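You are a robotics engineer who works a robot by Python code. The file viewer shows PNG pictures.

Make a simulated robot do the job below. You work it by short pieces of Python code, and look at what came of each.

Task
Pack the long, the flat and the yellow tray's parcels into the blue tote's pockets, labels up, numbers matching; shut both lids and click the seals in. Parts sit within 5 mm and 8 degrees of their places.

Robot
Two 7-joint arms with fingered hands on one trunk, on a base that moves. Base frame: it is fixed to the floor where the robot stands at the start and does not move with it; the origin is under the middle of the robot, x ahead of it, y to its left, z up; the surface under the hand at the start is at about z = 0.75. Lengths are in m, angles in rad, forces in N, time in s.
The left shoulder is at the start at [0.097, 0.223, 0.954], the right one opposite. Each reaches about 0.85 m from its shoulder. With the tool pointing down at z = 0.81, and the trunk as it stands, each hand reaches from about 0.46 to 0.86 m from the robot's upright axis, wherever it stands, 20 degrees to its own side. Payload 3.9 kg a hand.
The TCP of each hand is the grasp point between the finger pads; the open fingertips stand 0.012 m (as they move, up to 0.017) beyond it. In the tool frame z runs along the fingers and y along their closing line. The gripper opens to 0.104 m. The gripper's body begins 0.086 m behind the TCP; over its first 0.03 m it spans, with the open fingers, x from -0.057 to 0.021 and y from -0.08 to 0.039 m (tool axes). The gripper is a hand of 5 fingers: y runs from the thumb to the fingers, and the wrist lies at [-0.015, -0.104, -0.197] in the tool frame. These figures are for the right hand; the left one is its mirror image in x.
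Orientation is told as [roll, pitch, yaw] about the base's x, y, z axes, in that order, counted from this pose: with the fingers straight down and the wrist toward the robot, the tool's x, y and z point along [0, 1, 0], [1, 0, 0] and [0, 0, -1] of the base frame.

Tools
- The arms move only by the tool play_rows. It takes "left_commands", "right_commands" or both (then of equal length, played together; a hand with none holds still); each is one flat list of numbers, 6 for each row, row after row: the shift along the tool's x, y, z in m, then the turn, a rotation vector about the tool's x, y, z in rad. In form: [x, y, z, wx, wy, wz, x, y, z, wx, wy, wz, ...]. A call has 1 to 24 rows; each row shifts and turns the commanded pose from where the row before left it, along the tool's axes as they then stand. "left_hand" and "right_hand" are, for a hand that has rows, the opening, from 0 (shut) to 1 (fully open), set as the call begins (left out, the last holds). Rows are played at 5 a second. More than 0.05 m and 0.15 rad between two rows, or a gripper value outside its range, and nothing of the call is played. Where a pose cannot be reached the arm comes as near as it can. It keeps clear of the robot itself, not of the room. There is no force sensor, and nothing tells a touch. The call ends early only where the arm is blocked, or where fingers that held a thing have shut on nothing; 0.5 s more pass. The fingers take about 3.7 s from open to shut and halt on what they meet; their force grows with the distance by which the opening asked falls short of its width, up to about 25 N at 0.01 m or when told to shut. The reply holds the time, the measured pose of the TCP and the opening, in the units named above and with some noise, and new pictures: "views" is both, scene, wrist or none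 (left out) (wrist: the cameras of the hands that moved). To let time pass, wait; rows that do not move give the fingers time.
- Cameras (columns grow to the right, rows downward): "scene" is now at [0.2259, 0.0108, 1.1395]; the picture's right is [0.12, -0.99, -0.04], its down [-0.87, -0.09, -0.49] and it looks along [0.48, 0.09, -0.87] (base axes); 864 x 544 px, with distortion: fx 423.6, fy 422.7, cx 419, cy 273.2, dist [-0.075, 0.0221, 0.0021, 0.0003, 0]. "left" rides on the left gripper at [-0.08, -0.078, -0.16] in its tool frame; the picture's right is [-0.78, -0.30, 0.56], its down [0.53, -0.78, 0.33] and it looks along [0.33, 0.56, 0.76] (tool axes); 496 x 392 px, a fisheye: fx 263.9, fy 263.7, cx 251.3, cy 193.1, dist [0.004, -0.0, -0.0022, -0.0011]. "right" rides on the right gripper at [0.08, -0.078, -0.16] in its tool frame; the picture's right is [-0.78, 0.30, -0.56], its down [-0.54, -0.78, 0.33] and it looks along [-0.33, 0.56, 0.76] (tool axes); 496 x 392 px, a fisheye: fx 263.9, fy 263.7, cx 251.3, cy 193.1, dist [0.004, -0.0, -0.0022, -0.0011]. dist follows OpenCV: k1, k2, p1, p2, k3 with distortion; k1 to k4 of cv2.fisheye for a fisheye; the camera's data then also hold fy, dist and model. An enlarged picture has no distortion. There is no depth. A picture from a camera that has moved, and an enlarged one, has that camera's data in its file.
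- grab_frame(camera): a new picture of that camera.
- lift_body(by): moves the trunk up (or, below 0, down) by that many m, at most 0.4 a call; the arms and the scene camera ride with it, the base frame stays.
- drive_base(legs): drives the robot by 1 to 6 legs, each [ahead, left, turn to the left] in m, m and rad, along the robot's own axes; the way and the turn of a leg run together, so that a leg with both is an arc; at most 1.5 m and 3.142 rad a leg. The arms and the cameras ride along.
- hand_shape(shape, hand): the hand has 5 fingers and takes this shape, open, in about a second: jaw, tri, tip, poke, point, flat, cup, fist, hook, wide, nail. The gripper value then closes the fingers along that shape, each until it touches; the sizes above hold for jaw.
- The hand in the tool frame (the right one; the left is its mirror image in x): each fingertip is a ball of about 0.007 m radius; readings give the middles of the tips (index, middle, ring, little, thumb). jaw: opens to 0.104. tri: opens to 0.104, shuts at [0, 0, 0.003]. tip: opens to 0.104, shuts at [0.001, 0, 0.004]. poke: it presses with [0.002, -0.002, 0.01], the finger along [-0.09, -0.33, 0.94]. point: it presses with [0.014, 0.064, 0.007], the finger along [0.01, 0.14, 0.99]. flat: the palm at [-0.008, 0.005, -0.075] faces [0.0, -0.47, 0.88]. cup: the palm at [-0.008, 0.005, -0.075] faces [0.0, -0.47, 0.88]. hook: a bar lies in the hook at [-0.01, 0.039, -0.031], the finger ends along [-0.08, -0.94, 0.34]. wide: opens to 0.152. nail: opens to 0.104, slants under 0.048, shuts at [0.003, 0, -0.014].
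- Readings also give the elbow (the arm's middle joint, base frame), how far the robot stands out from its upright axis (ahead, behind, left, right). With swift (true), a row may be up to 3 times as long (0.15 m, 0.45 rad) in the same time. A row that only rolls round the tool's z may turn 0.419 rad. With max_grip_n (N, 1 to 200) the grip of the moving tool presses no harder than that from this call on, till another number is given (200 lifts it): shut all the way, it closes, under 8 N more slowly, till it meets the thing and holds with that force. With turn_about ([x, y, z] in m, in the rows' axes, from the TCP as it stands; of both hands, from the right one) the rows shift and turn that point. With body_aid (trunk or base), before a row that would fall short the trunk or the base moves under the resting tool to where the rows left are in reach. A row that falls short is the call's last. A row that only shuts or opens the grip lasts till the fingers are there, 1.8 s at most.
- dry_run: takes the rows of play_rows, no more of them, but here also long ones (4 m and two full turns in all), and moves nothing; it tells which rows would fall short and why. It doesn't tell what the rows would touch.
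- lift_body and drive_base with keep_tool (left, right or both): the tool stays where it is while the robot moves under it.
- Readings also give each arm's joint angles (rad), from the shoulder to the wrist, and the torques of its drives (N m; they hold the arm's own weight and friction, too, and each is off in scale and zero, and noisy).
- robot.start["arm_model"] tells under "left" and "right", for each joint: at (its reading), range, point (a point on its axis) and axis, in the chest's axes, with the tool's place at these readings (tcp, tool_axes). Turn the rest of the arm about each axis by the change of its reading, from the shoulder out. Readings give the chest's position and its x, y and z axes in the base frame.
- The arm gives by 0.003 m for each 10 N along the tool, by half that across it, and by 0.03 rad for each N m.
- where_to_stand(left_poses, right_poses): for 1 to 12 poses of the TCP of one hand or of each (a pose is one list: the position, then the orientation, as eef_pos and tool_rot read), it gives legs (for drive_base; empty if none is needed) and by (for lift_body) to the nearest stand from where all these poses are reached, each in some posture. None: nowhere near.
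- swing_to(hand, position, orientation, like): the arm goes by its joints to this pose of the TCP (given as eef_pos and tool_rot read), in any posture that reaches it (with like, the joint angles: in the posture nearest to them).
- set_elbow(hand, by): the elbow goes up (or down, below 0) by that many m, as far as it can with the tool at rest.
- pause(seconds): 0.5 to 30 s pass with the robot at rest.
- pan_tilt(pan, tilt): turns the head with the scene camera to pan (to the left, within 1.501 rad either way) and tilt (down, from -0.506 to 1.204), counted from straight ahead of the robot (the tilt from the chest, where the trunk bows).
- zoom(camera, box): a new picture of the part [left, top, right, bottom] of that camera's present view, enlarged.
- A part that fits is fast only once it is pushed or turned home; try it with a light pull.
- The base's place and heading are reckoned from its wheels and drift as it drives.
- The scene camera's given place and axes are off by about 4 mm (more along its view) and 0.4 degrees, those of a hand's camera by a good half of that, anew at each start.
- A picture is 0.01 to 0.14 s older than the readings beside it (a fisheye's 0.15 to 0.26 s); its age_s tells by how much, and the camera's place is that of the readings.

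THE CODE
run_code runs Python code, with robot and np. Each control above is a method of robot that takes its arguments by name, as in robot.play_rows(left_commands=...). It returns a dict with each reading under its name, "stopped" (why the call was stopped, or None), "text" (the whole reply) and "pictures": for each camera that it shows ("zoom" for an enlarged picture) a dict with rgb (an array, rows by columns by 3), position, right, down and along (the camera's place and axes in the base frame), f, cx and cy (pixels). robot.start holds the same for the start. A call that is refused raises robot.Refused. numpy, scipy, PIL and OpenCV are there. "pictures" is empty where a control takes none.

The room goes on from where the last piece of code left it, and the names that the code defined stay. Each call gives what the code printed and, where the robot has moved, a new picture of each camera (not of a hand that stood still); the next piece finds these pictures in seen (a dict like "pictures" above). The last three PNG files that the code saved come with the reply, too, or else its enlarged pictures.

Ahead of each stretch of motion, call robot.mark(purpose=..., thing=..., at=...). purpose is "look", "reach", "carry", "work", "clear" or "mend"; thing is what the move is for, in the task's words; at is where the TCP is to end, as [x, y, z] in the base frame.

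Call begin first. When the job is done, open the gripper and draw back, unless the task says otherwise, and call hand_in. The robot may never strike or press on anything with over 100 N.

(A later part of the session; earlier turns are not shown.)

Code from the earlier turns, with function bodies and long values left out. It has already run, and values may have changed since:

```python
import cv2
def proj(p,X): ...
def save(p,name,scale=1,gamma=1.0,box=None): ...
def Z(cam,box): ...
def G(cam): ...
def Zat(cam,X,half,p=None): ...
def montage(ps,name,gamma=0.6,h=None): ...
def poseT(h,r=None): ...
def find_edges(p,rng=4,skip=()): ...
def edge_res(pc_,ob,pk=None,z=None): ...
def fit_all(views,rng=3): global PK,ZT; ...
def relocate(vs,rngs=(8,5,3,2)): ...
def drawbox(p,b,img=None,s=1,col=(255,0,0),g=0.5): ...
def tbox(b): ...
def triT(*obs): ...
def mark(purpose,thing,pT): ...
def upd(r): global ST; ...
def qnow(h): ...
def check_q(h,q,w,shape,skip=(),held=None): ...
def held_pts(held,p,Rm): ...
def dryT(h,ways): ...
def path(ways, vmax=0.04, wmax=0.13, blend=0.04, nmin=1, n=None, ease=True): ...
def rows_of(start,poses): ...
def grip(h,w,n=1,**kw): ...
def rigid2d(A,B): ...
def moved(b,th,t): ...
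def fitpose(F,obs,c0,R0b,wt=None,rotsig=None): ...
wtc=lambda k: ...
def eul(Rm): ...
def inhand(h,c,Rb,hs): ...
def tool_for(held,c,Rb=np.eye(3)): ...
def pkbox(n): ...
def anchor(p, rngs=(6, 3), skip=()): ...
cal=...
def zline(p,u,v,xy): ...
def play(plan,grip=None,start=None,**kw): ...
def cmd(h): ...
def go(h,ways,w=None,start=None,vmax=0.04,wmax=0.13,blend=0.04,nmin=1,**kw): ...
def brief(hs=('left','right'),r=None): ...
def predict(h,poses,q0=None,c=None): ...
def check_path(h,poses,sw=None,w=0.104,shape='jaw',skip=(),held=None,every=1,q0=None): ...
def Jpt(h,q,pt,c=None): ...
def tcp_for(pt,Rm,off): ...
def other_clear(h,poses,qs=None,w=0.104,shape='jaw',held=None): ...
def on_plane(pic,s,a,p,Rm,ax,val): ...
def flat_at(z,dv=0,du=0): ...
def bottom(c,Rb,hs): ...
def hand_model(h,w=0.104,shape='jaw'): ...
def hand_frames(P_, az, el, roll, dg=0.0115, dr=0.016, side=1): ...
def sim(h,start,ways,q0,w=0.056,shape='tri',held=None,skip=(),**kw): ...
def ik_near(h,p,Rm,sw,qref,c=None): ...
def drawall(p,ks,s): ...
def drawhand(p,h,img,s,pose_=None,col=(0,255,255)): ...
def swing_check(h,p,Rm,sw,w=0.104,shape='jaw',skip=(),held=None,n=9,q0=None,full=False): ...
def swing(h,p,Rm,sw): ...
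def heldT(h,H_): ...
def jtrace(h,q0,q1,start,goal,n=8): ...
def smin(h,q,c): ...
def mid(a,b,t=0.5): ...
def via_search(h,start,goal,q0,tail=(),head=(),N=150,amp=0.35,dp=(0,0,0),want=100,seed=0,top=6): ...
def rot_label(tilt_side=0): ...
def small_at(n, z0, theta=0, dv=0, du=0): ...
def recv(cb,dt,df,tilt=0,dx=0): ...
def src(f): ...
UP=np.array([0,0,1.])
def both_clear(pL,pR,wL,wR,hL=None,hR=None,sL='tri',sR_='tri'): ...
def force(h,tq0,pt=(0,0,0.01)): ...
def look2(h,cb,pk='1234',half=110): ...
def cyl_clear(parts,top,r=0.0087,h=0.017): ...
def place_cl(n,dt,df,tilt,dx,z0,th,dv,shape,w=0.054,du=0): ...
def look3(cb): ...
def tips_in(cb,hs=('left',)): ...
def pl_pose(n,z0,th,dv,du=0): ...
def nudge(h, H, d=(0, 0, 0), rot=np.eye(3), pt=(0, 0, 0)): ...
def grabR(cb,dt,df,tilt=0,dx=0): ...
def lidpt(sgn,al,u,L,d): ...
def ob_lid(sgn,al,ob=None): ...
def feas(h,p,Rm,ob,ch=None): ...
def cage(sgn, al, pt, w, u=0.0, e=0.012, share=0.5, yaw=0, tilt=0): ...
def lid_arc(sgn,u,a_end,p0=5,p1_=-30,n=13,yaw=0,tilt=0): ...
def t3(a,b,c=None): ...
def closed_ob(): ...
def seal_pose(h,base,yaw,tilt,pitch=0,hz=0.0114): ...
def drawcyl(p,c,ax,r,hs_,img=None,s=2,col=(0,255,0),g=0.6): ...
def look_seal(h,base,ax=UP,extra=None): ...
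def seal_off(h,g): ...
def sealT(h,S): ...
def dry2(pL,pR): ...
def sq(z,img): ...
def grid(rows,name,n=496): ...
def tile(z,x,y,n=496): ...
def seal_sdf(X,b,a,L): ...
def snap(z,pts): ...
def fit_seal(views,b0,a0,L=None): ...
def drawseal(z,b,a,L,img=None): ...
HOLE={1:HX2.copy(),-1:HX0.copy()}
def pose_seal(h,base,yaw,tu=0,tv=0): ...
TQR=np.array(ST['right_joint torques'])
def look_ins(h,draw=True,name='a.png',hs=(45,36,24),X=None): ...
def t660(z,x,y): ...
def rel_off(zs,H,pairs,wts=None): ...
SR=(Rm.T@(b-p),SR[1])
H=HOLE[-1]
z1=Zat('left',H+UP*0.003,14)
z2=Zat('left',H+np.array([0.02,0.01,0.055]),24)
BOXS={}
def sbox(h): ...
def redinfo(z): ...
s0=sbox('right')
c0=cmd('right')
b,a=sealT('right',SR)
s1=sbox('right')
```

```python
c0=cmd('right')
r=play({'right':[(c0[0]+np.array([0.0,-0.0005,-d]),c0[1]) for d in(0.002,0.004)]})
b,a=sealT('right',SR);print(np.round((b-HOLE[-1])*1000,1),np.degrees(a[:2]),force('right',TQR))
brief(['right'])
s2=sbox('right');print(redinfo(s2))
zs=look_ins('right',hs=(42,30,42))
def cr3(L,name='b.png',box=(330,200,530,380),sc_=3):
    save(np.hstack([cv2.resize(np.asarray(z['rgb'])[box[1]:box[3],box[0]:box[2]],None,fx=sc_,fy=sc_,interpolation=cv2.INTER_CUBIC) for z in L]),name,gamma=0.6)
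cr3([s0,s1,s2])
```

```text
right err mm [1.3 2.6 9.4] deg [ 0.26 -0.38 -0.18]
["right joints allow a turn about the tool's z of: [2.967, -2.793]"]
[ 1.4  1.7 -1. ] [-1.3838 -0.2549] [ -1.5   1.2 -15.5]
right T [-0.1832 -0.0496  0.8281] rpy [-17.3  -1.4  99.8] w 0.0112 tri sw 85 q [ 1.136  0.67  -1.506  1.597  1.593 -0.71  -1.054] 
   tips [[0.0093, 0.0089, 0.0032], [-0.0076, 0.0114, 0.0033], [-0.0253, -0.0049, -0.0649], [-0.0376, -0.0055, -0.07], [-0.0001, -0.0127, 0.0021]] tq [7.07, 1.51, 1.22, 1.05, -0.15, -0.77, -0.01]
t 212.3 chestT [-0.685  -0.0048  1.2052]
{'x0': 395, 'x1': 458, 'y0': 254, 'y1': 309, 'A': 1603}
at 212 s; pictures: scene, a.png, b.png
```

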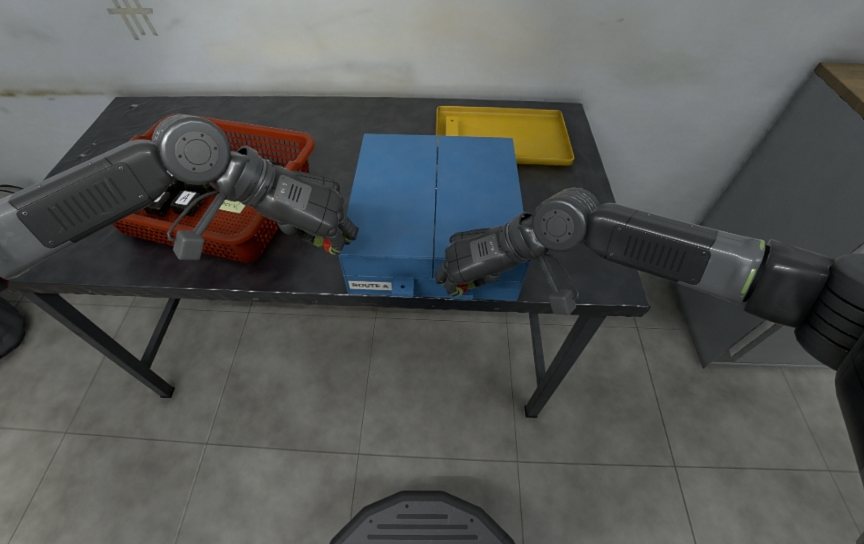

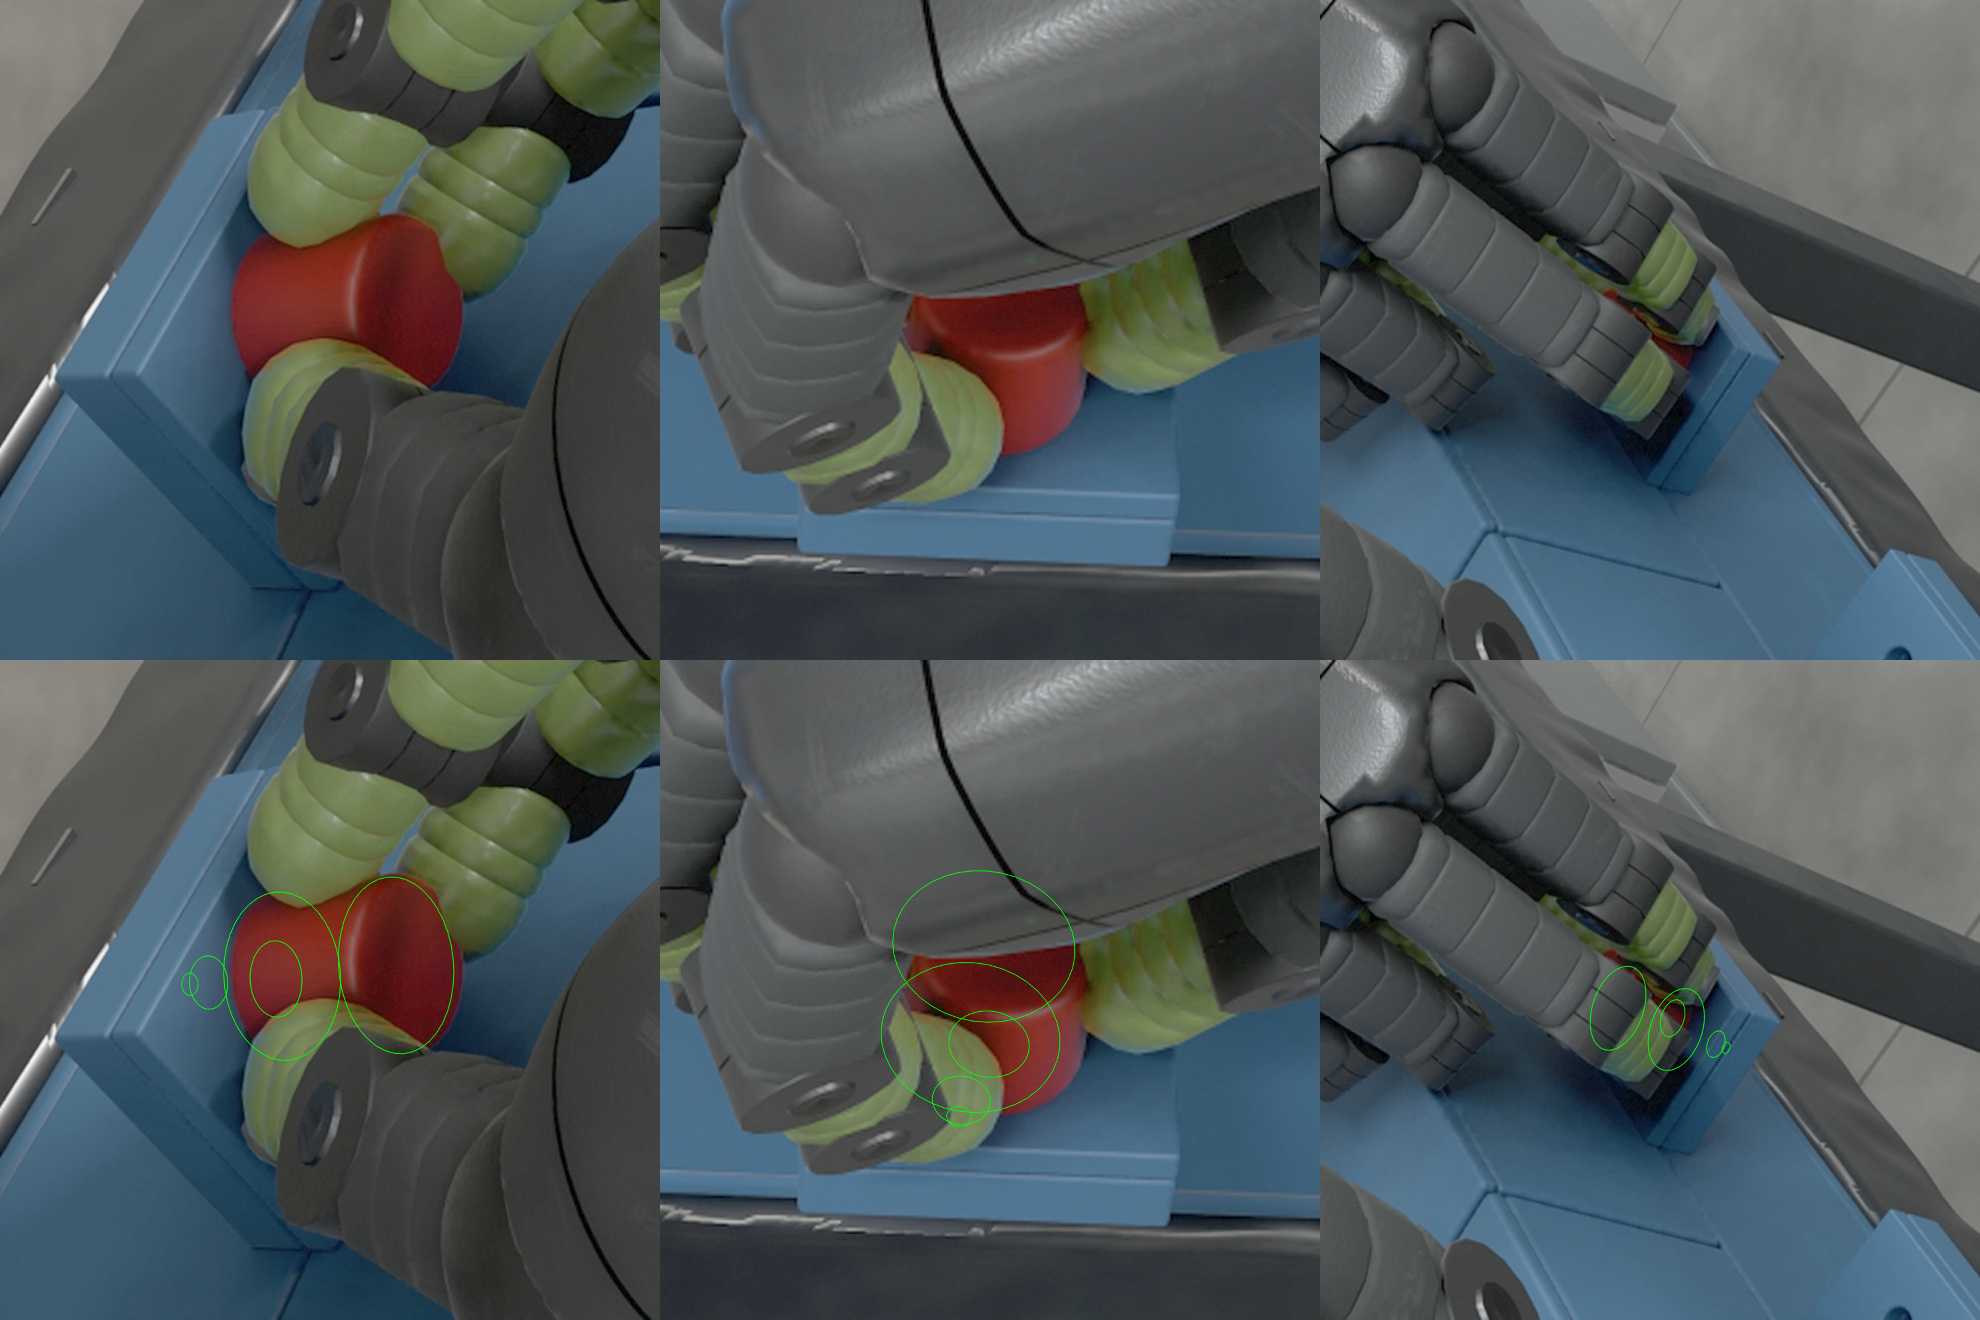

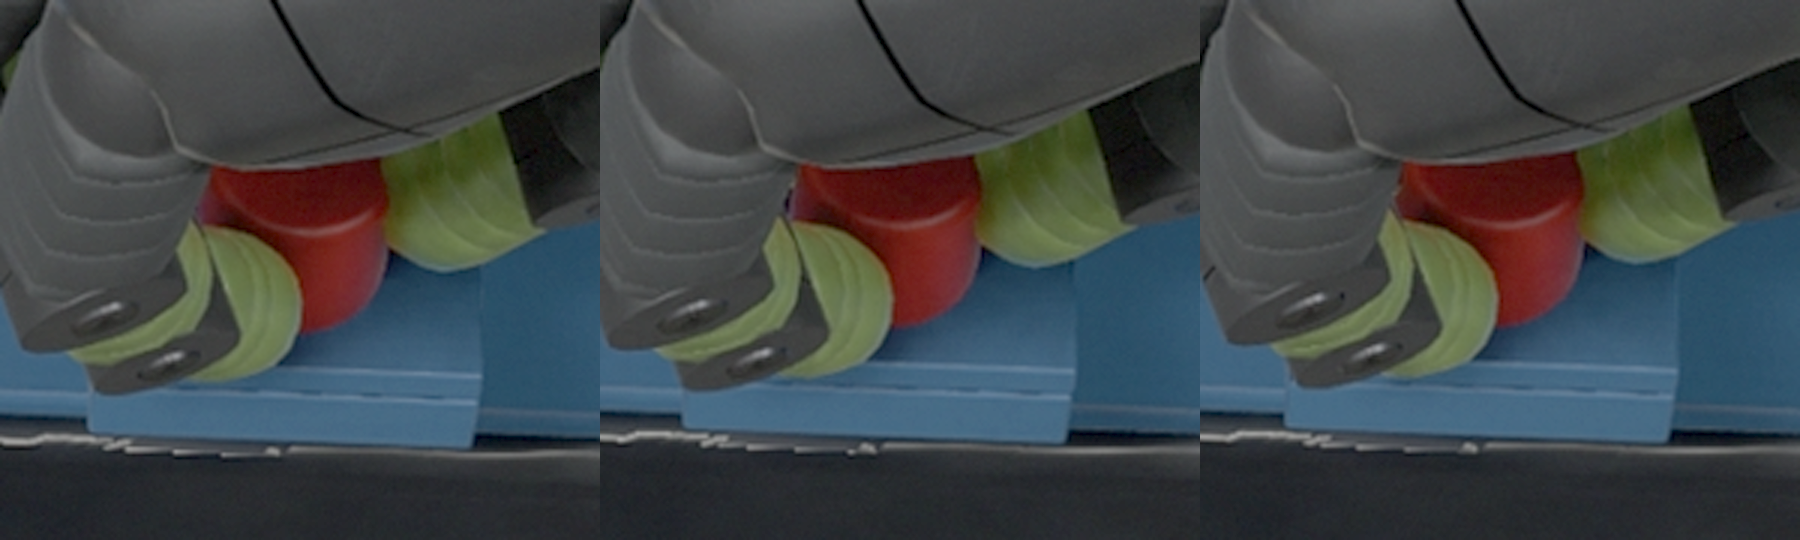

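```python
c0=cmd('right')
r=play({'right':[(c0[0]+np.array([0.0,0.0006,d]),c0[1]) for d in(0.006,0.011,0.0145)]})
upd(robot.pause(seconds=0.5))
b,a=sealT('right',SR);print(np.round((b-HOLE[-1])*1000,1),np.degrees(a[:2]),force('right',TQR),np.round((cmd('right')[0]-poseT('right')[0])*1000,1))
brief(['right'])
s3=sbox('right');print(redinfo(s3))
zs=look_ins('right',hs=(42,30,42))
cr3([s0,s2,s3])
```

```text
right err mm [ 1.4  1.6 -2. ] deg [-0.18  0.12 -0.05]
["right joints allow a turn about the tool's z of: [3.142, -2.793]"]
[1.1 1.2 2. ] [-0.8785  0.1795] [-3.5 -1.4  5.1] [-1.1 -1.6  2.1]
right T [-0.1834 -0.05    0.8311] rpy [-16.7  -1.   99.9] w 0.0104 tri sw 85 q [ 1.143  0.672 -1.506  1.606  1.587 -0.728 -1.037] 
   tips [[0.009, 0.009, 0.0038], [-0.0095, 0.0123, 0.0035], [-0.0253, -0.0049, -0.0649], [-0.0376, -0.0055, -0.07], [-0.0001, -0.0127, 0.0021]] tq [15.78, 1.29, 8.54, 3.91, 0.77, 0.69, 0.11]
t 213.7 chestT [-0.6797 -0.0033  1.205 ]
{'x0': 397, 'x1': 460, 'y0': 251, 'y1': 312, 'A': 2120}
at 214 s; pictures: scene, a.png, b.png
```

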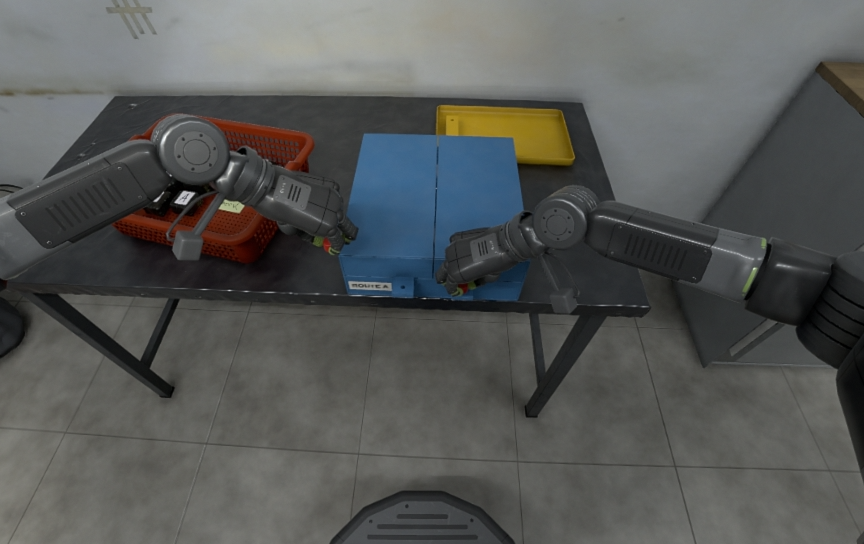

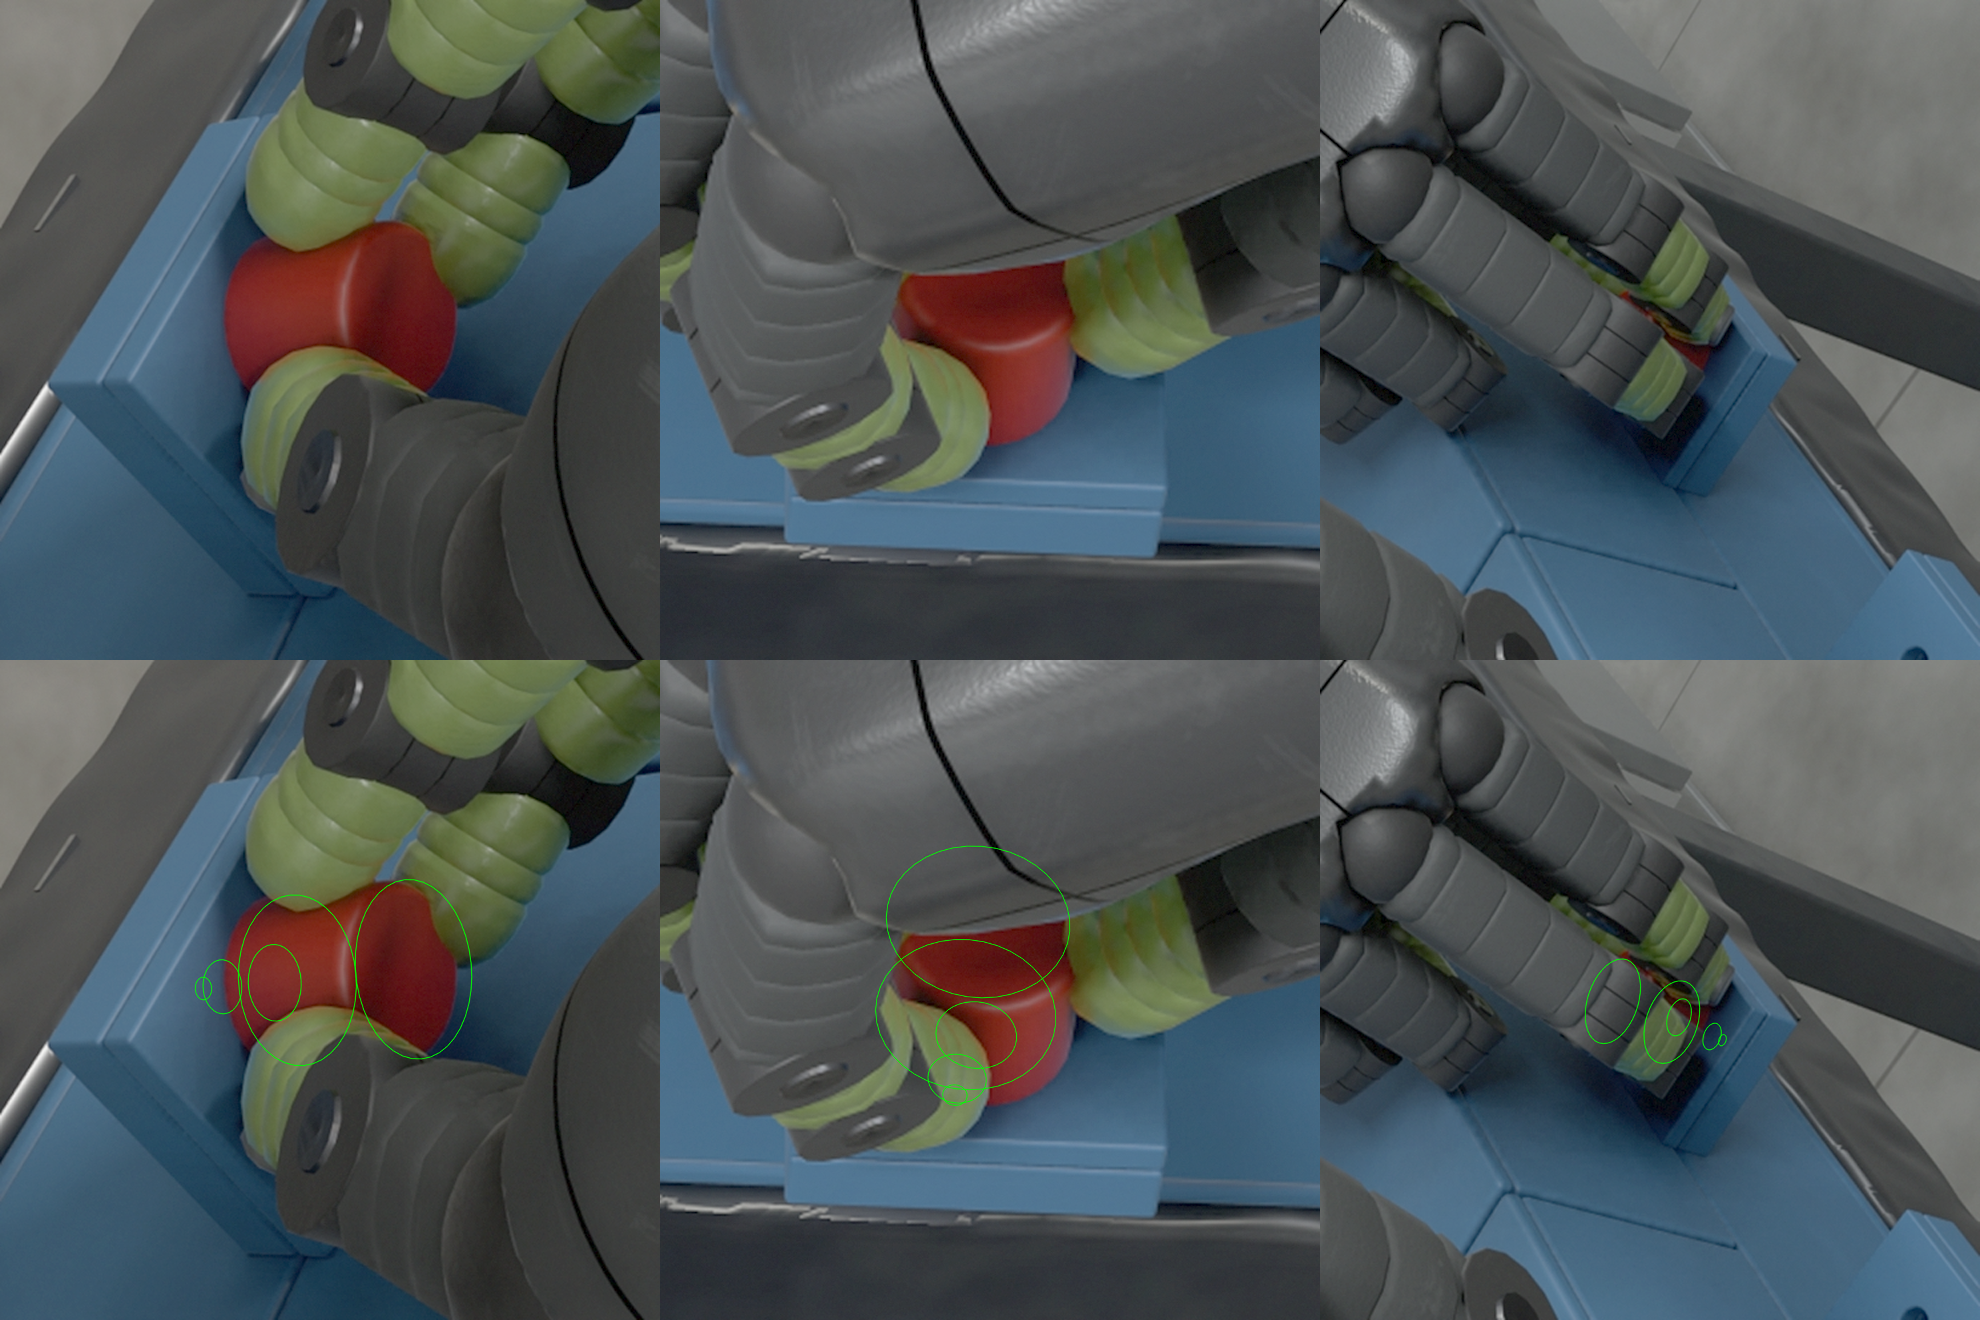

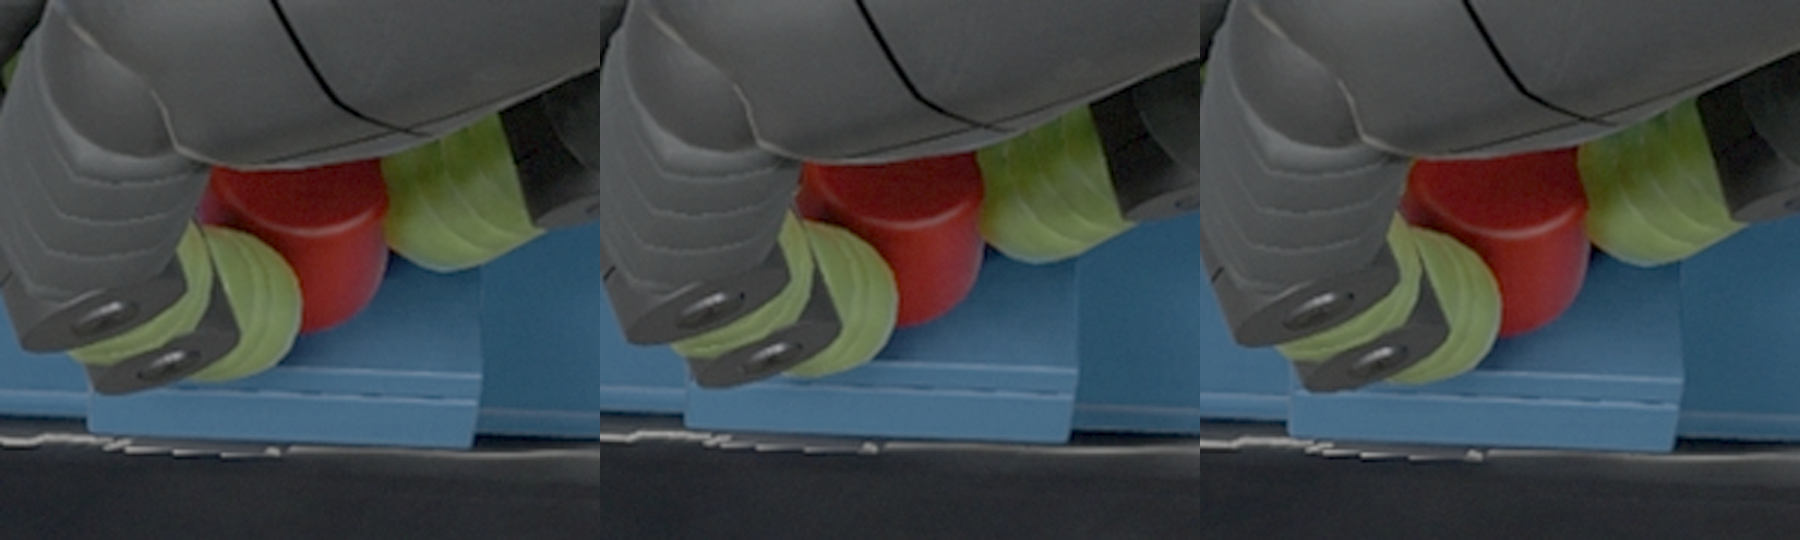

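```python
c0=cmd('right')
r=play({'right':[(c0[0]+np.array([0.0005,0.0007,0.003]),c0[1])]})
upd(robot.pause(seconds=0.5))
b,a=sealT('right',SR);print(np.round((b-HOLE[-1])*1000,1),np.degrees(a[:2]),force('right',TQR),np.round((cmd('right')[0]-poseT('right')[0])*1000,1))
brief(['right'])
s4=sbox('right');print(redinfo(s4))
zs=look_ins('right',hs=(42,30,42))
cr3([s2,s3,s4])
```

```text
right err mm [ 0.6 -0.   0.7] deg [-0.12  0.13 -0.17]
["right joints allow a turn about the tool's z of: [3.142, -2.793]"]
[1.1 0.6 7.8] [-0.8683  0.1248] [-0.  -0.7 -0.2] [-0.6 -0.3 -0.7]
right T [-0.1834 -0.0506  0.8369] rpy [-16.7  -1.1  99.8] w 0.0104 tri sw 85 q [ 1.152  0.675 -1.501  1.614  1.59  -0.735 -1.031] 
   tips [[0.009, 0.009, 0.0038], [-0.0095, 0.0123, 0.0035], [-0.0253, -0.0049, -0.0649], [-0.0376, -0.0055, -0.07], [-0.0001, -0.0127, 0.0021]] tq [14.81, 1.72, 7.43, 2.11, 0.34, 0.66, -0.03]
t 215.0 chestT [-0.6812 -0.0034  1.2046]
{'x0': 397, 'x1': 460, 'y0': 234, 'y1': 296, 'A': 2291}
at 215 s; pictures: scene, right, a.png, b.png
```

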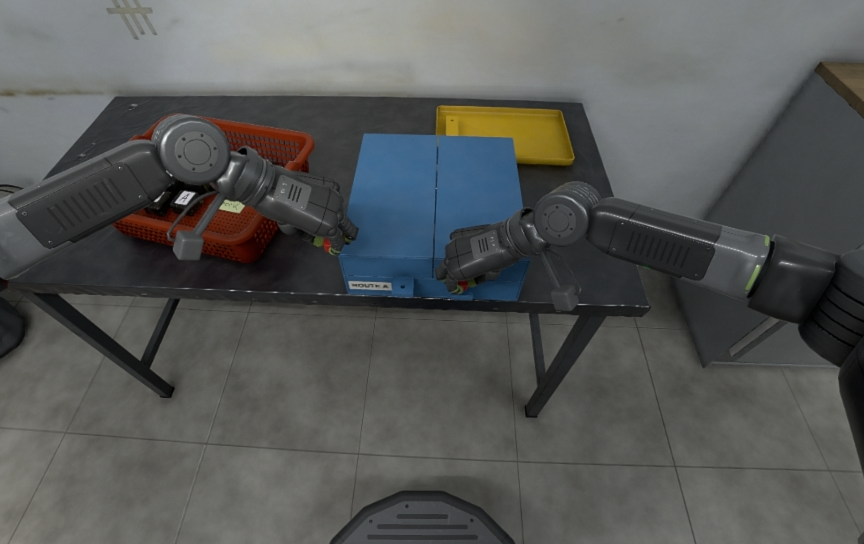

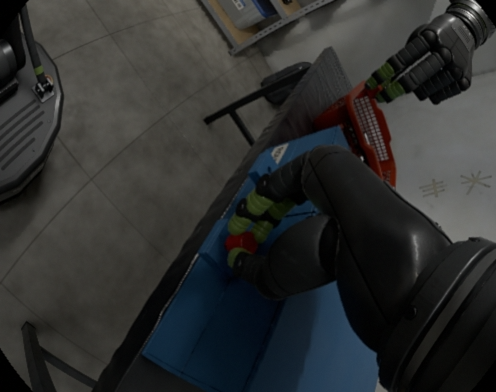

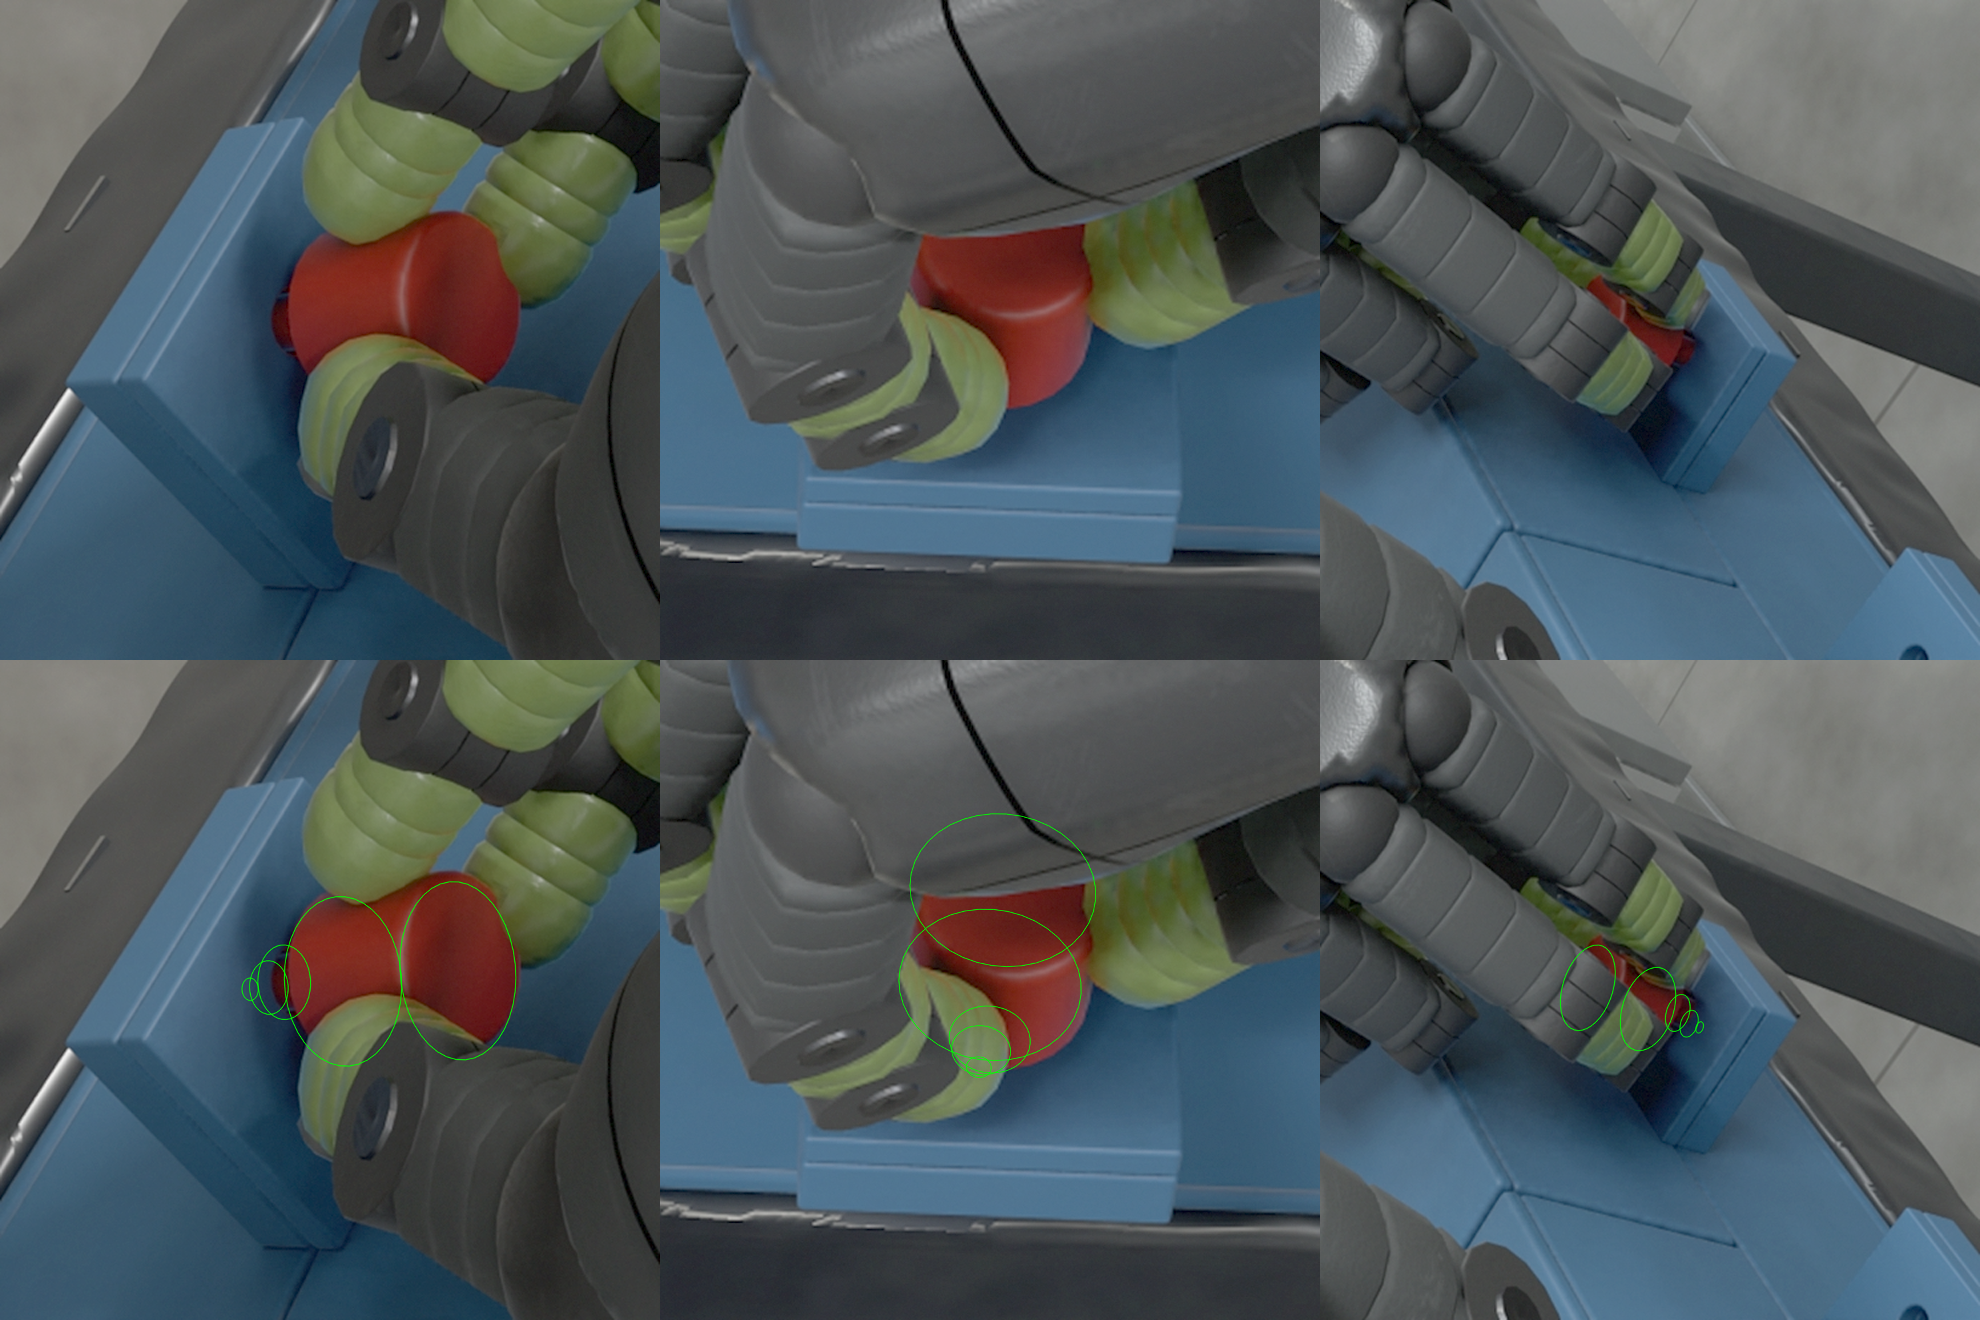

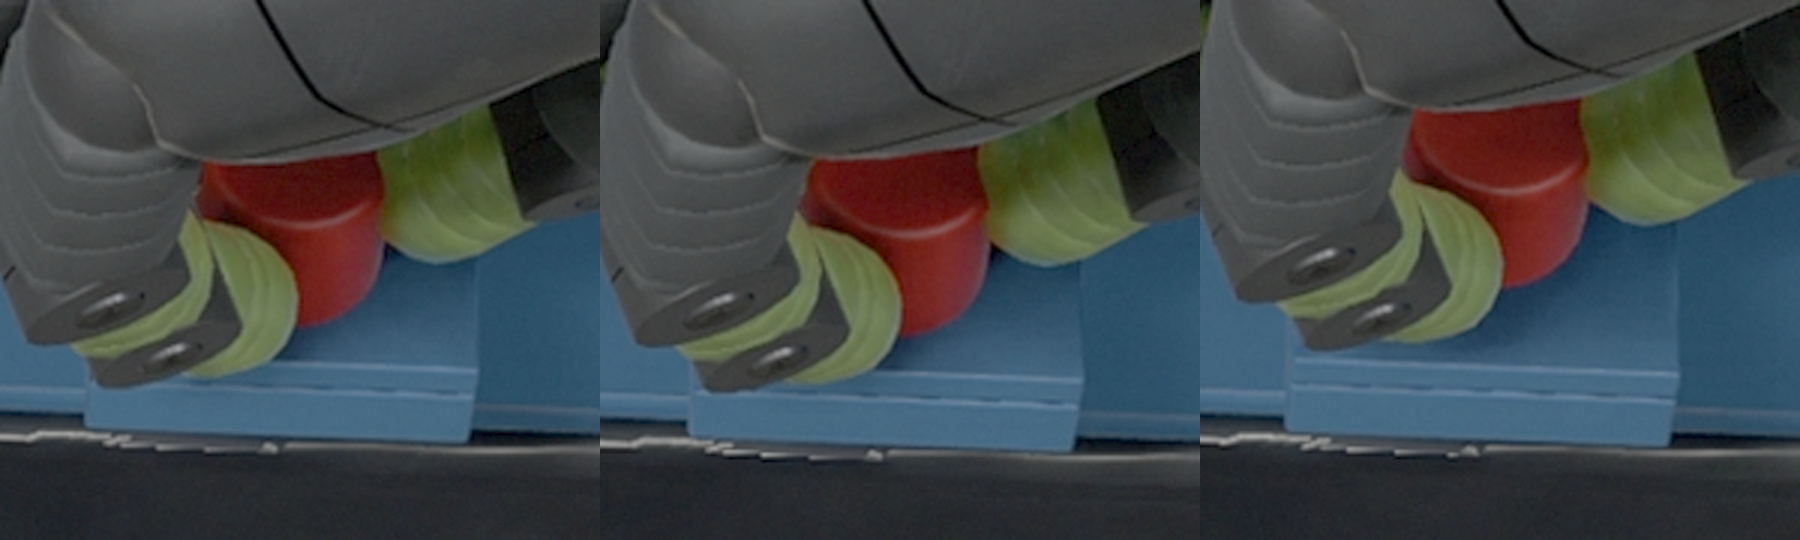

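```python
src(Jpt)
free=np.mean([[14.95,1.26,7.57,2.37,0.26,0.7,0.06],[14.34,1.72,7.14,1.92,0.36,0.72,-0.05],[14.81,1.72,7.43,2.11,0.34,0.66,-0.03]],0)
TQR=free
obs={'s0':[12.23,1.67,5.36,1.67,0.38,-0.13,0.1],'s1':[9.92,1.0,3.36,1.68,0.04,-0.11,0.03],'s2':[7.07,1.51,1.22,1.05,-0.15,-0.77,-0.01],'s3':[15.78,1.29,8.54,3.91,0.77,0.69,0.11]}
q=np.array([1.138,0.67,-1.508,1.597,1.592,-0.714,-1.051])
hm=hand_model('right',0.012,'tri');kn=hm['ring'][hm['ring'][:,2].argmax()];print('knuckle',kn)
for n,t in obs.items():
    dt=np.array(t)-free
    for nm,pt in(('seal',(0.001,0,0.008)),('index',(0.011,0.011,0.010)),('ring',kn[:3]+np.array([0,0,0.009]))):
        J=Jpt('right',q,pt);f=np.linalg.lstsq(J,dt,rcond=None)[0];print(n,nm,np.round(f,1),np.round(dt-J@f,2))
```

```text
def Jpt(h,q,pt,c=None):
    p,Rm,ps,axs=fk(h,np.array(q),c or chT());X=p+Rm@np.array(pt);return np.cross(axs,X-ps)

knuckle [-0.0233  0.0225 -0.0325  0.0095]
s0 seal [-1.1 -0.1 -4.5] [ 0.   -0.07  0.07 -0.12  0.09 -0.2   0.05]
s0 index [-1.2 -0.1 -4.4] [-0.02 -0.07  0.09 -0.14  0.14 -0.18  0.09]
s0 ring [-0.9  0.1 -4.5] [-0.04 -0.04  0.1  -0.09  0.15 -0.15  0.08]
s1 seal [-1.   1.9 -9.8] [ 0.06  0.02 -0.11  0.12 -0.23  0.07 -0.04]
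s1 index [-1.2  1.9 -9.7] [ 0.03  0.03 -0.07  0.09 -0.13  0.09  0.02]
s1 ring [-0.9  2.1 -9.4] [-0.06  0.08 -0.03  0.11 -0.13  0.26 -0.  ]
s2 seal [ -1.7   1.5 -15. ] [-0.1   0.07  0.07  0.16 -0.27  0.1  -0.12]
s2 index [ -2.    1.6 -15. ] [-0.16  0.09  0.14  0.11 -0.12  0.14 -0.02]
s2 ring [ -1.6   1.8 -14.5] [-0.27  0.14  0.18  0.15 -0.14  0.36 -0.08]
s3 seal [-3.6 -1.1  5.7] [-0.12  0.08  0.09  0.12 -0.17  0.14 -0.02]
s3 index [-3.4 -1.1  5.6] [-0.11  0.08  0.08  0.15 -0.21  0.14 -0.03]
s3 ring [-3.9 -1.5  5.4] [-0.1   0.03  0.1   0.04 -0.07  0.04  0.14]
at 215 s; pictures: none, as the robot has not moved
```

```python
c0=cmd('right');CIN=c0
mark('mend','right seal',c0[0]+UP*0.015)
r=play({'right':[(c0[0]+UP*d,c0[1]) for d in(0.005,0.011,0.015)]},{'right':0.0},max_grip_n=12)
upd(robot.pause(seconds=0.5))
b,a=sealT('right',SR);print(np.round((b-HOLE[-1])*1000,1),np.degrees(a[:2]),force('right',TQR),np.round((cmd('right')[0]-poseT('right')[0])*1000,1))
brief(['right'])
zs=look_ins('right',hs=(42,30,42))
```

```text
right err mm [ 0.5  1.5 -1. ] deg [-0.12  0.13 -0.17]
["right joints allow a turn about the tool's z of: [2.967, -2.793]"]
[ 0.9  1.8 21. ] [-0.8683  0.1248] [ 0.1  1.6 -0.4] [-0.4 -1.5  1.1]
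right T [-0.1835 -0.0493  0.8501] rpy [-16.7  -1.1  99.8] w 0.0103 tri sw 84 q [ 1.173  0.682 -1.491  1.634  1.592 -0.756 -1.009] 
   tips [[0.0091, 0.0102, 0.0037], [-0.0089, 0.0115, 0.0031], [-0.0253, -0.0049, -0.0649], [-0.0376, -0.0055, -0.07], [0.0009, -0.0125, 0.004]] tq [14.57, 0.67, 7.51, 2.48, 0.34, 0.76, 0.04]
t 216.4 chestT [-0.6811 -0.0034  1.2046]
at 216 s; pictures: scene, right, a.png
```

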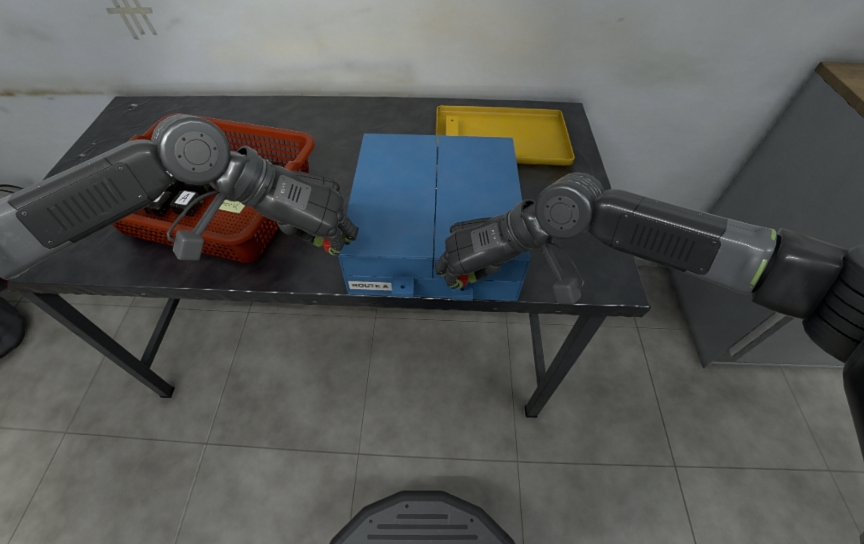

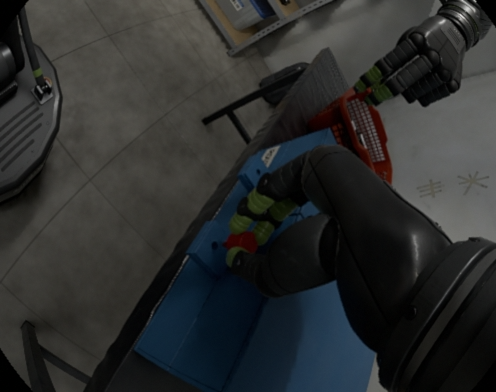

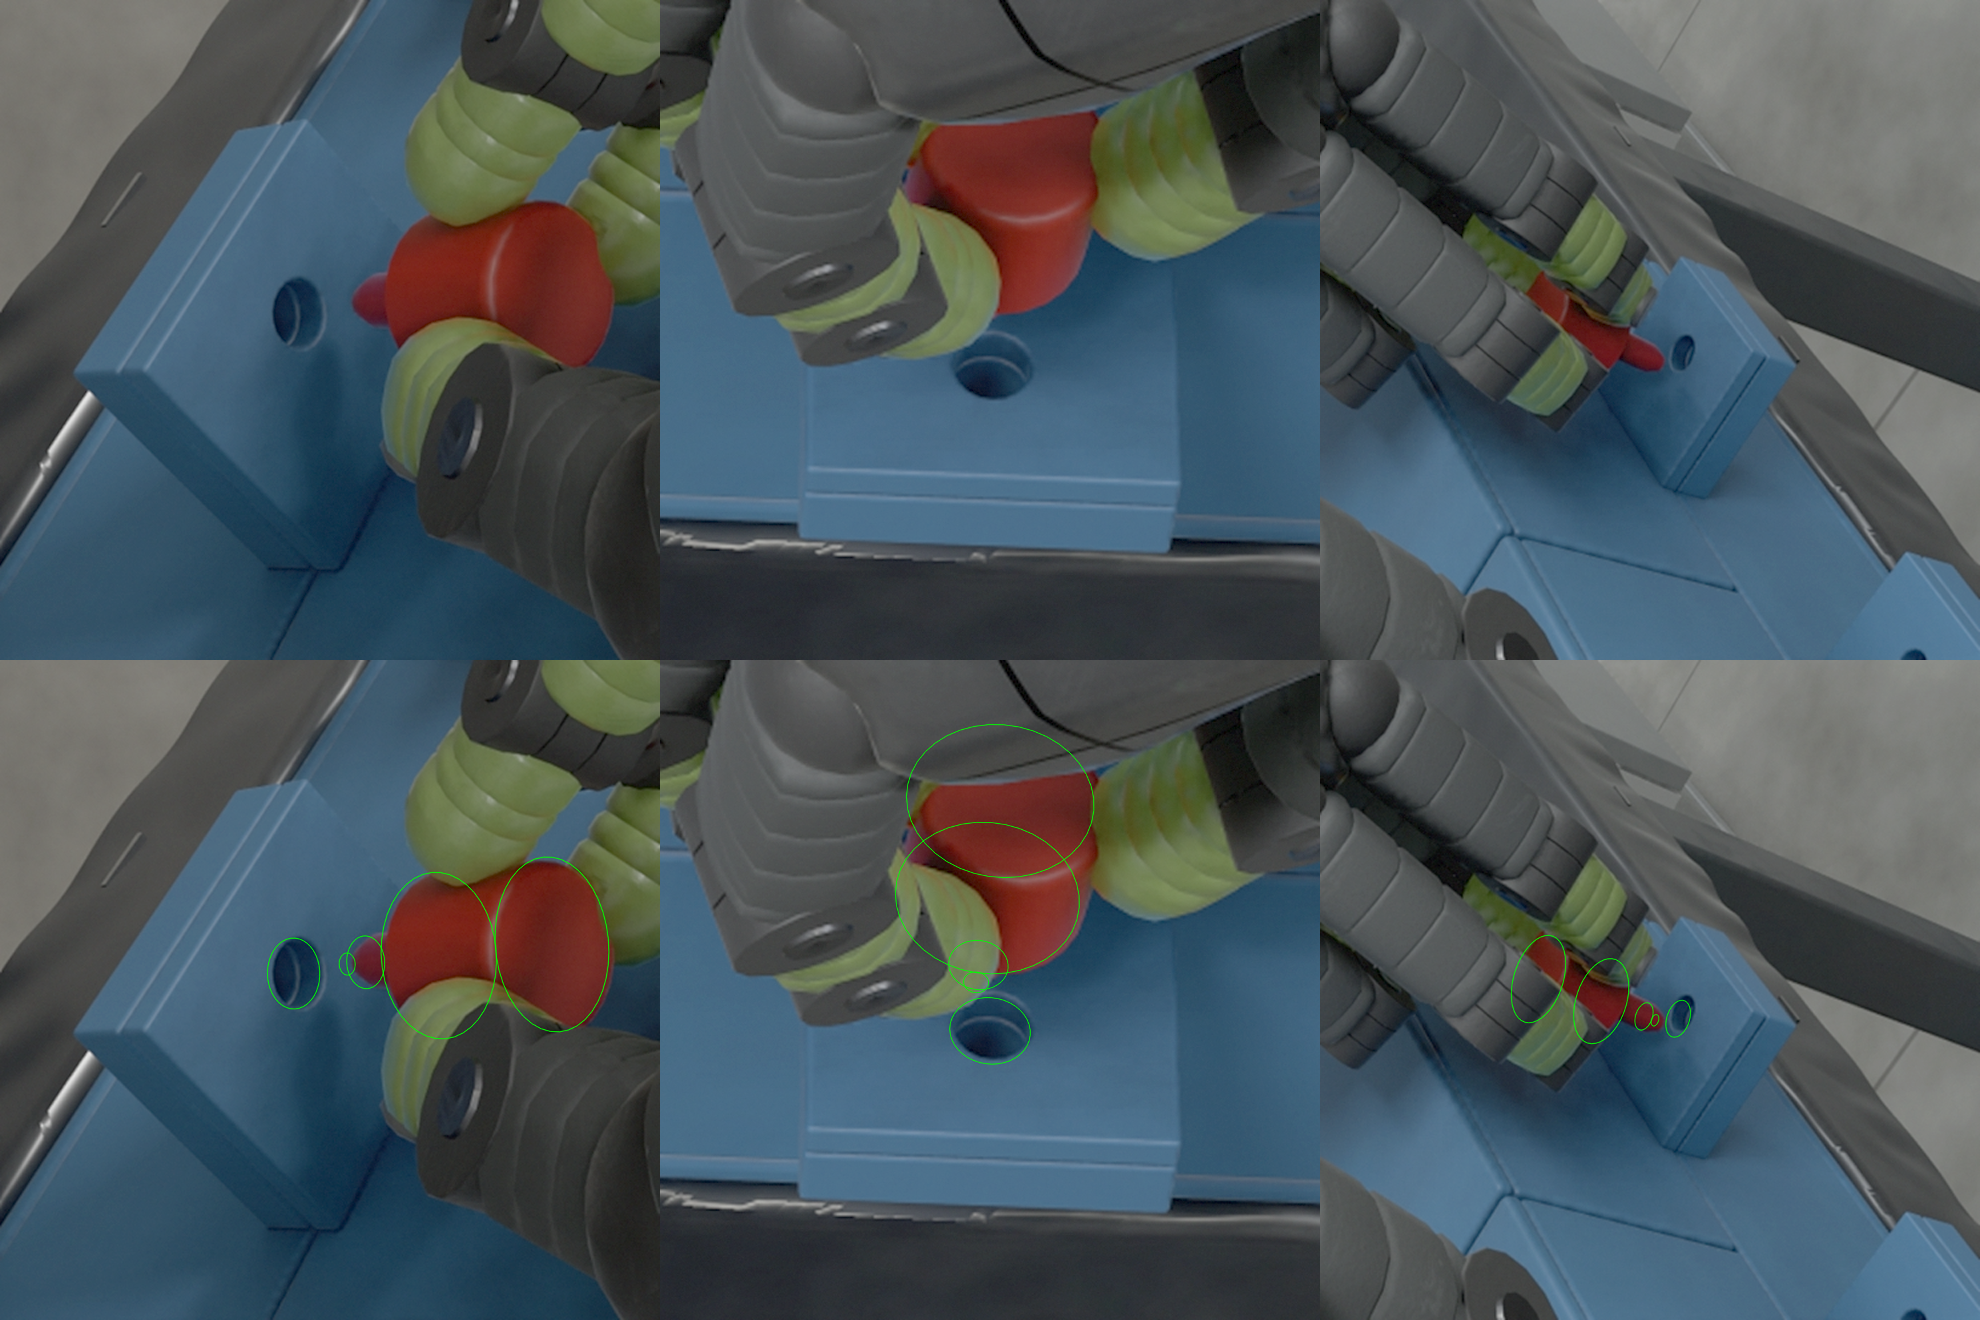

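```python
d1=rel_off(zs,HOLE[-1],[((299,314),(359,301)),None,((1683,353),(1660,362))])
d2=rel_off(zs,HOLE[-1],[((299,314),(553,285)),((994,366),(1010,146)),None])
print(np.degrees((d2-d1)[:2]/0.031))
def rel_seal(z,name=None):
    # seal's place against the tab corner in the hand camera's enlarged picture
    return redinfo(z)
```

```text
d mm [2.09 2.98 6.25] res [ 0.15  0.1   0.15 -0.09]
d mm [-0.03  1.31 36.79] res [-0.19 -0.13  0.04 -0.25]
[-3.9181 -3.0935]
at 216 s; pictures: none, as the robot has not moved
```

```python
def crop_at(z,X,hw,out=660,gam=0.55):
    u,v=proj(cal(z),X)[0];u=int(round(u));v=int(round(v));a=np.asarray(z['rgb'])
    a=cv2.copyMakeBorder(a,hw,hw,hw,hw,cv2.BORDER_CONSTANT)[v:v+2*hw,u:u+2*hw]
    im=cv2.resize(a,(out,out),interpolation=cv2.INTER_CUBIC);k=out/(2*hw)
    z2=dict(z);z2['rgb']=(255*(im/255.)**gam).astype(np.uint8);z2['f']=z['f']*k
    if 'fy' in z:z2['fy']=z['fy']*k
    z2['cx']=(z['cx']-(u-hw)+0.5)*k-0.5;z2['cy']=(z['cy']-(v-hw)+0.5)*k-0.5;return z2
print([np.asarray(z['rgb']).shape for z in zs],[z['f'] for z in zs])
def views3(h,X,mm=26):
    o='right' if h=='left' else 'left';out=[]
    for c,hf in((h,41),('scene',72),(o,41)):
        z=Zat(c,X,hf);dist=np.linalg.norm(cal(z)['position']-X);out.append(crop_at(z,X,int(mm/1000*z['f']/dist)))
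    return out
V=views3('right',HOLE[-1]+UP*0.018,22)
save(np.hstack([v['rgb'] for v in V]),'a.png')
```

```text
[(496, 496, 3), (544, 864, 3), (496, 496, 3)] [1438.6, 6041.0, 1459.4]
at 216 s; pictures: a.png
```

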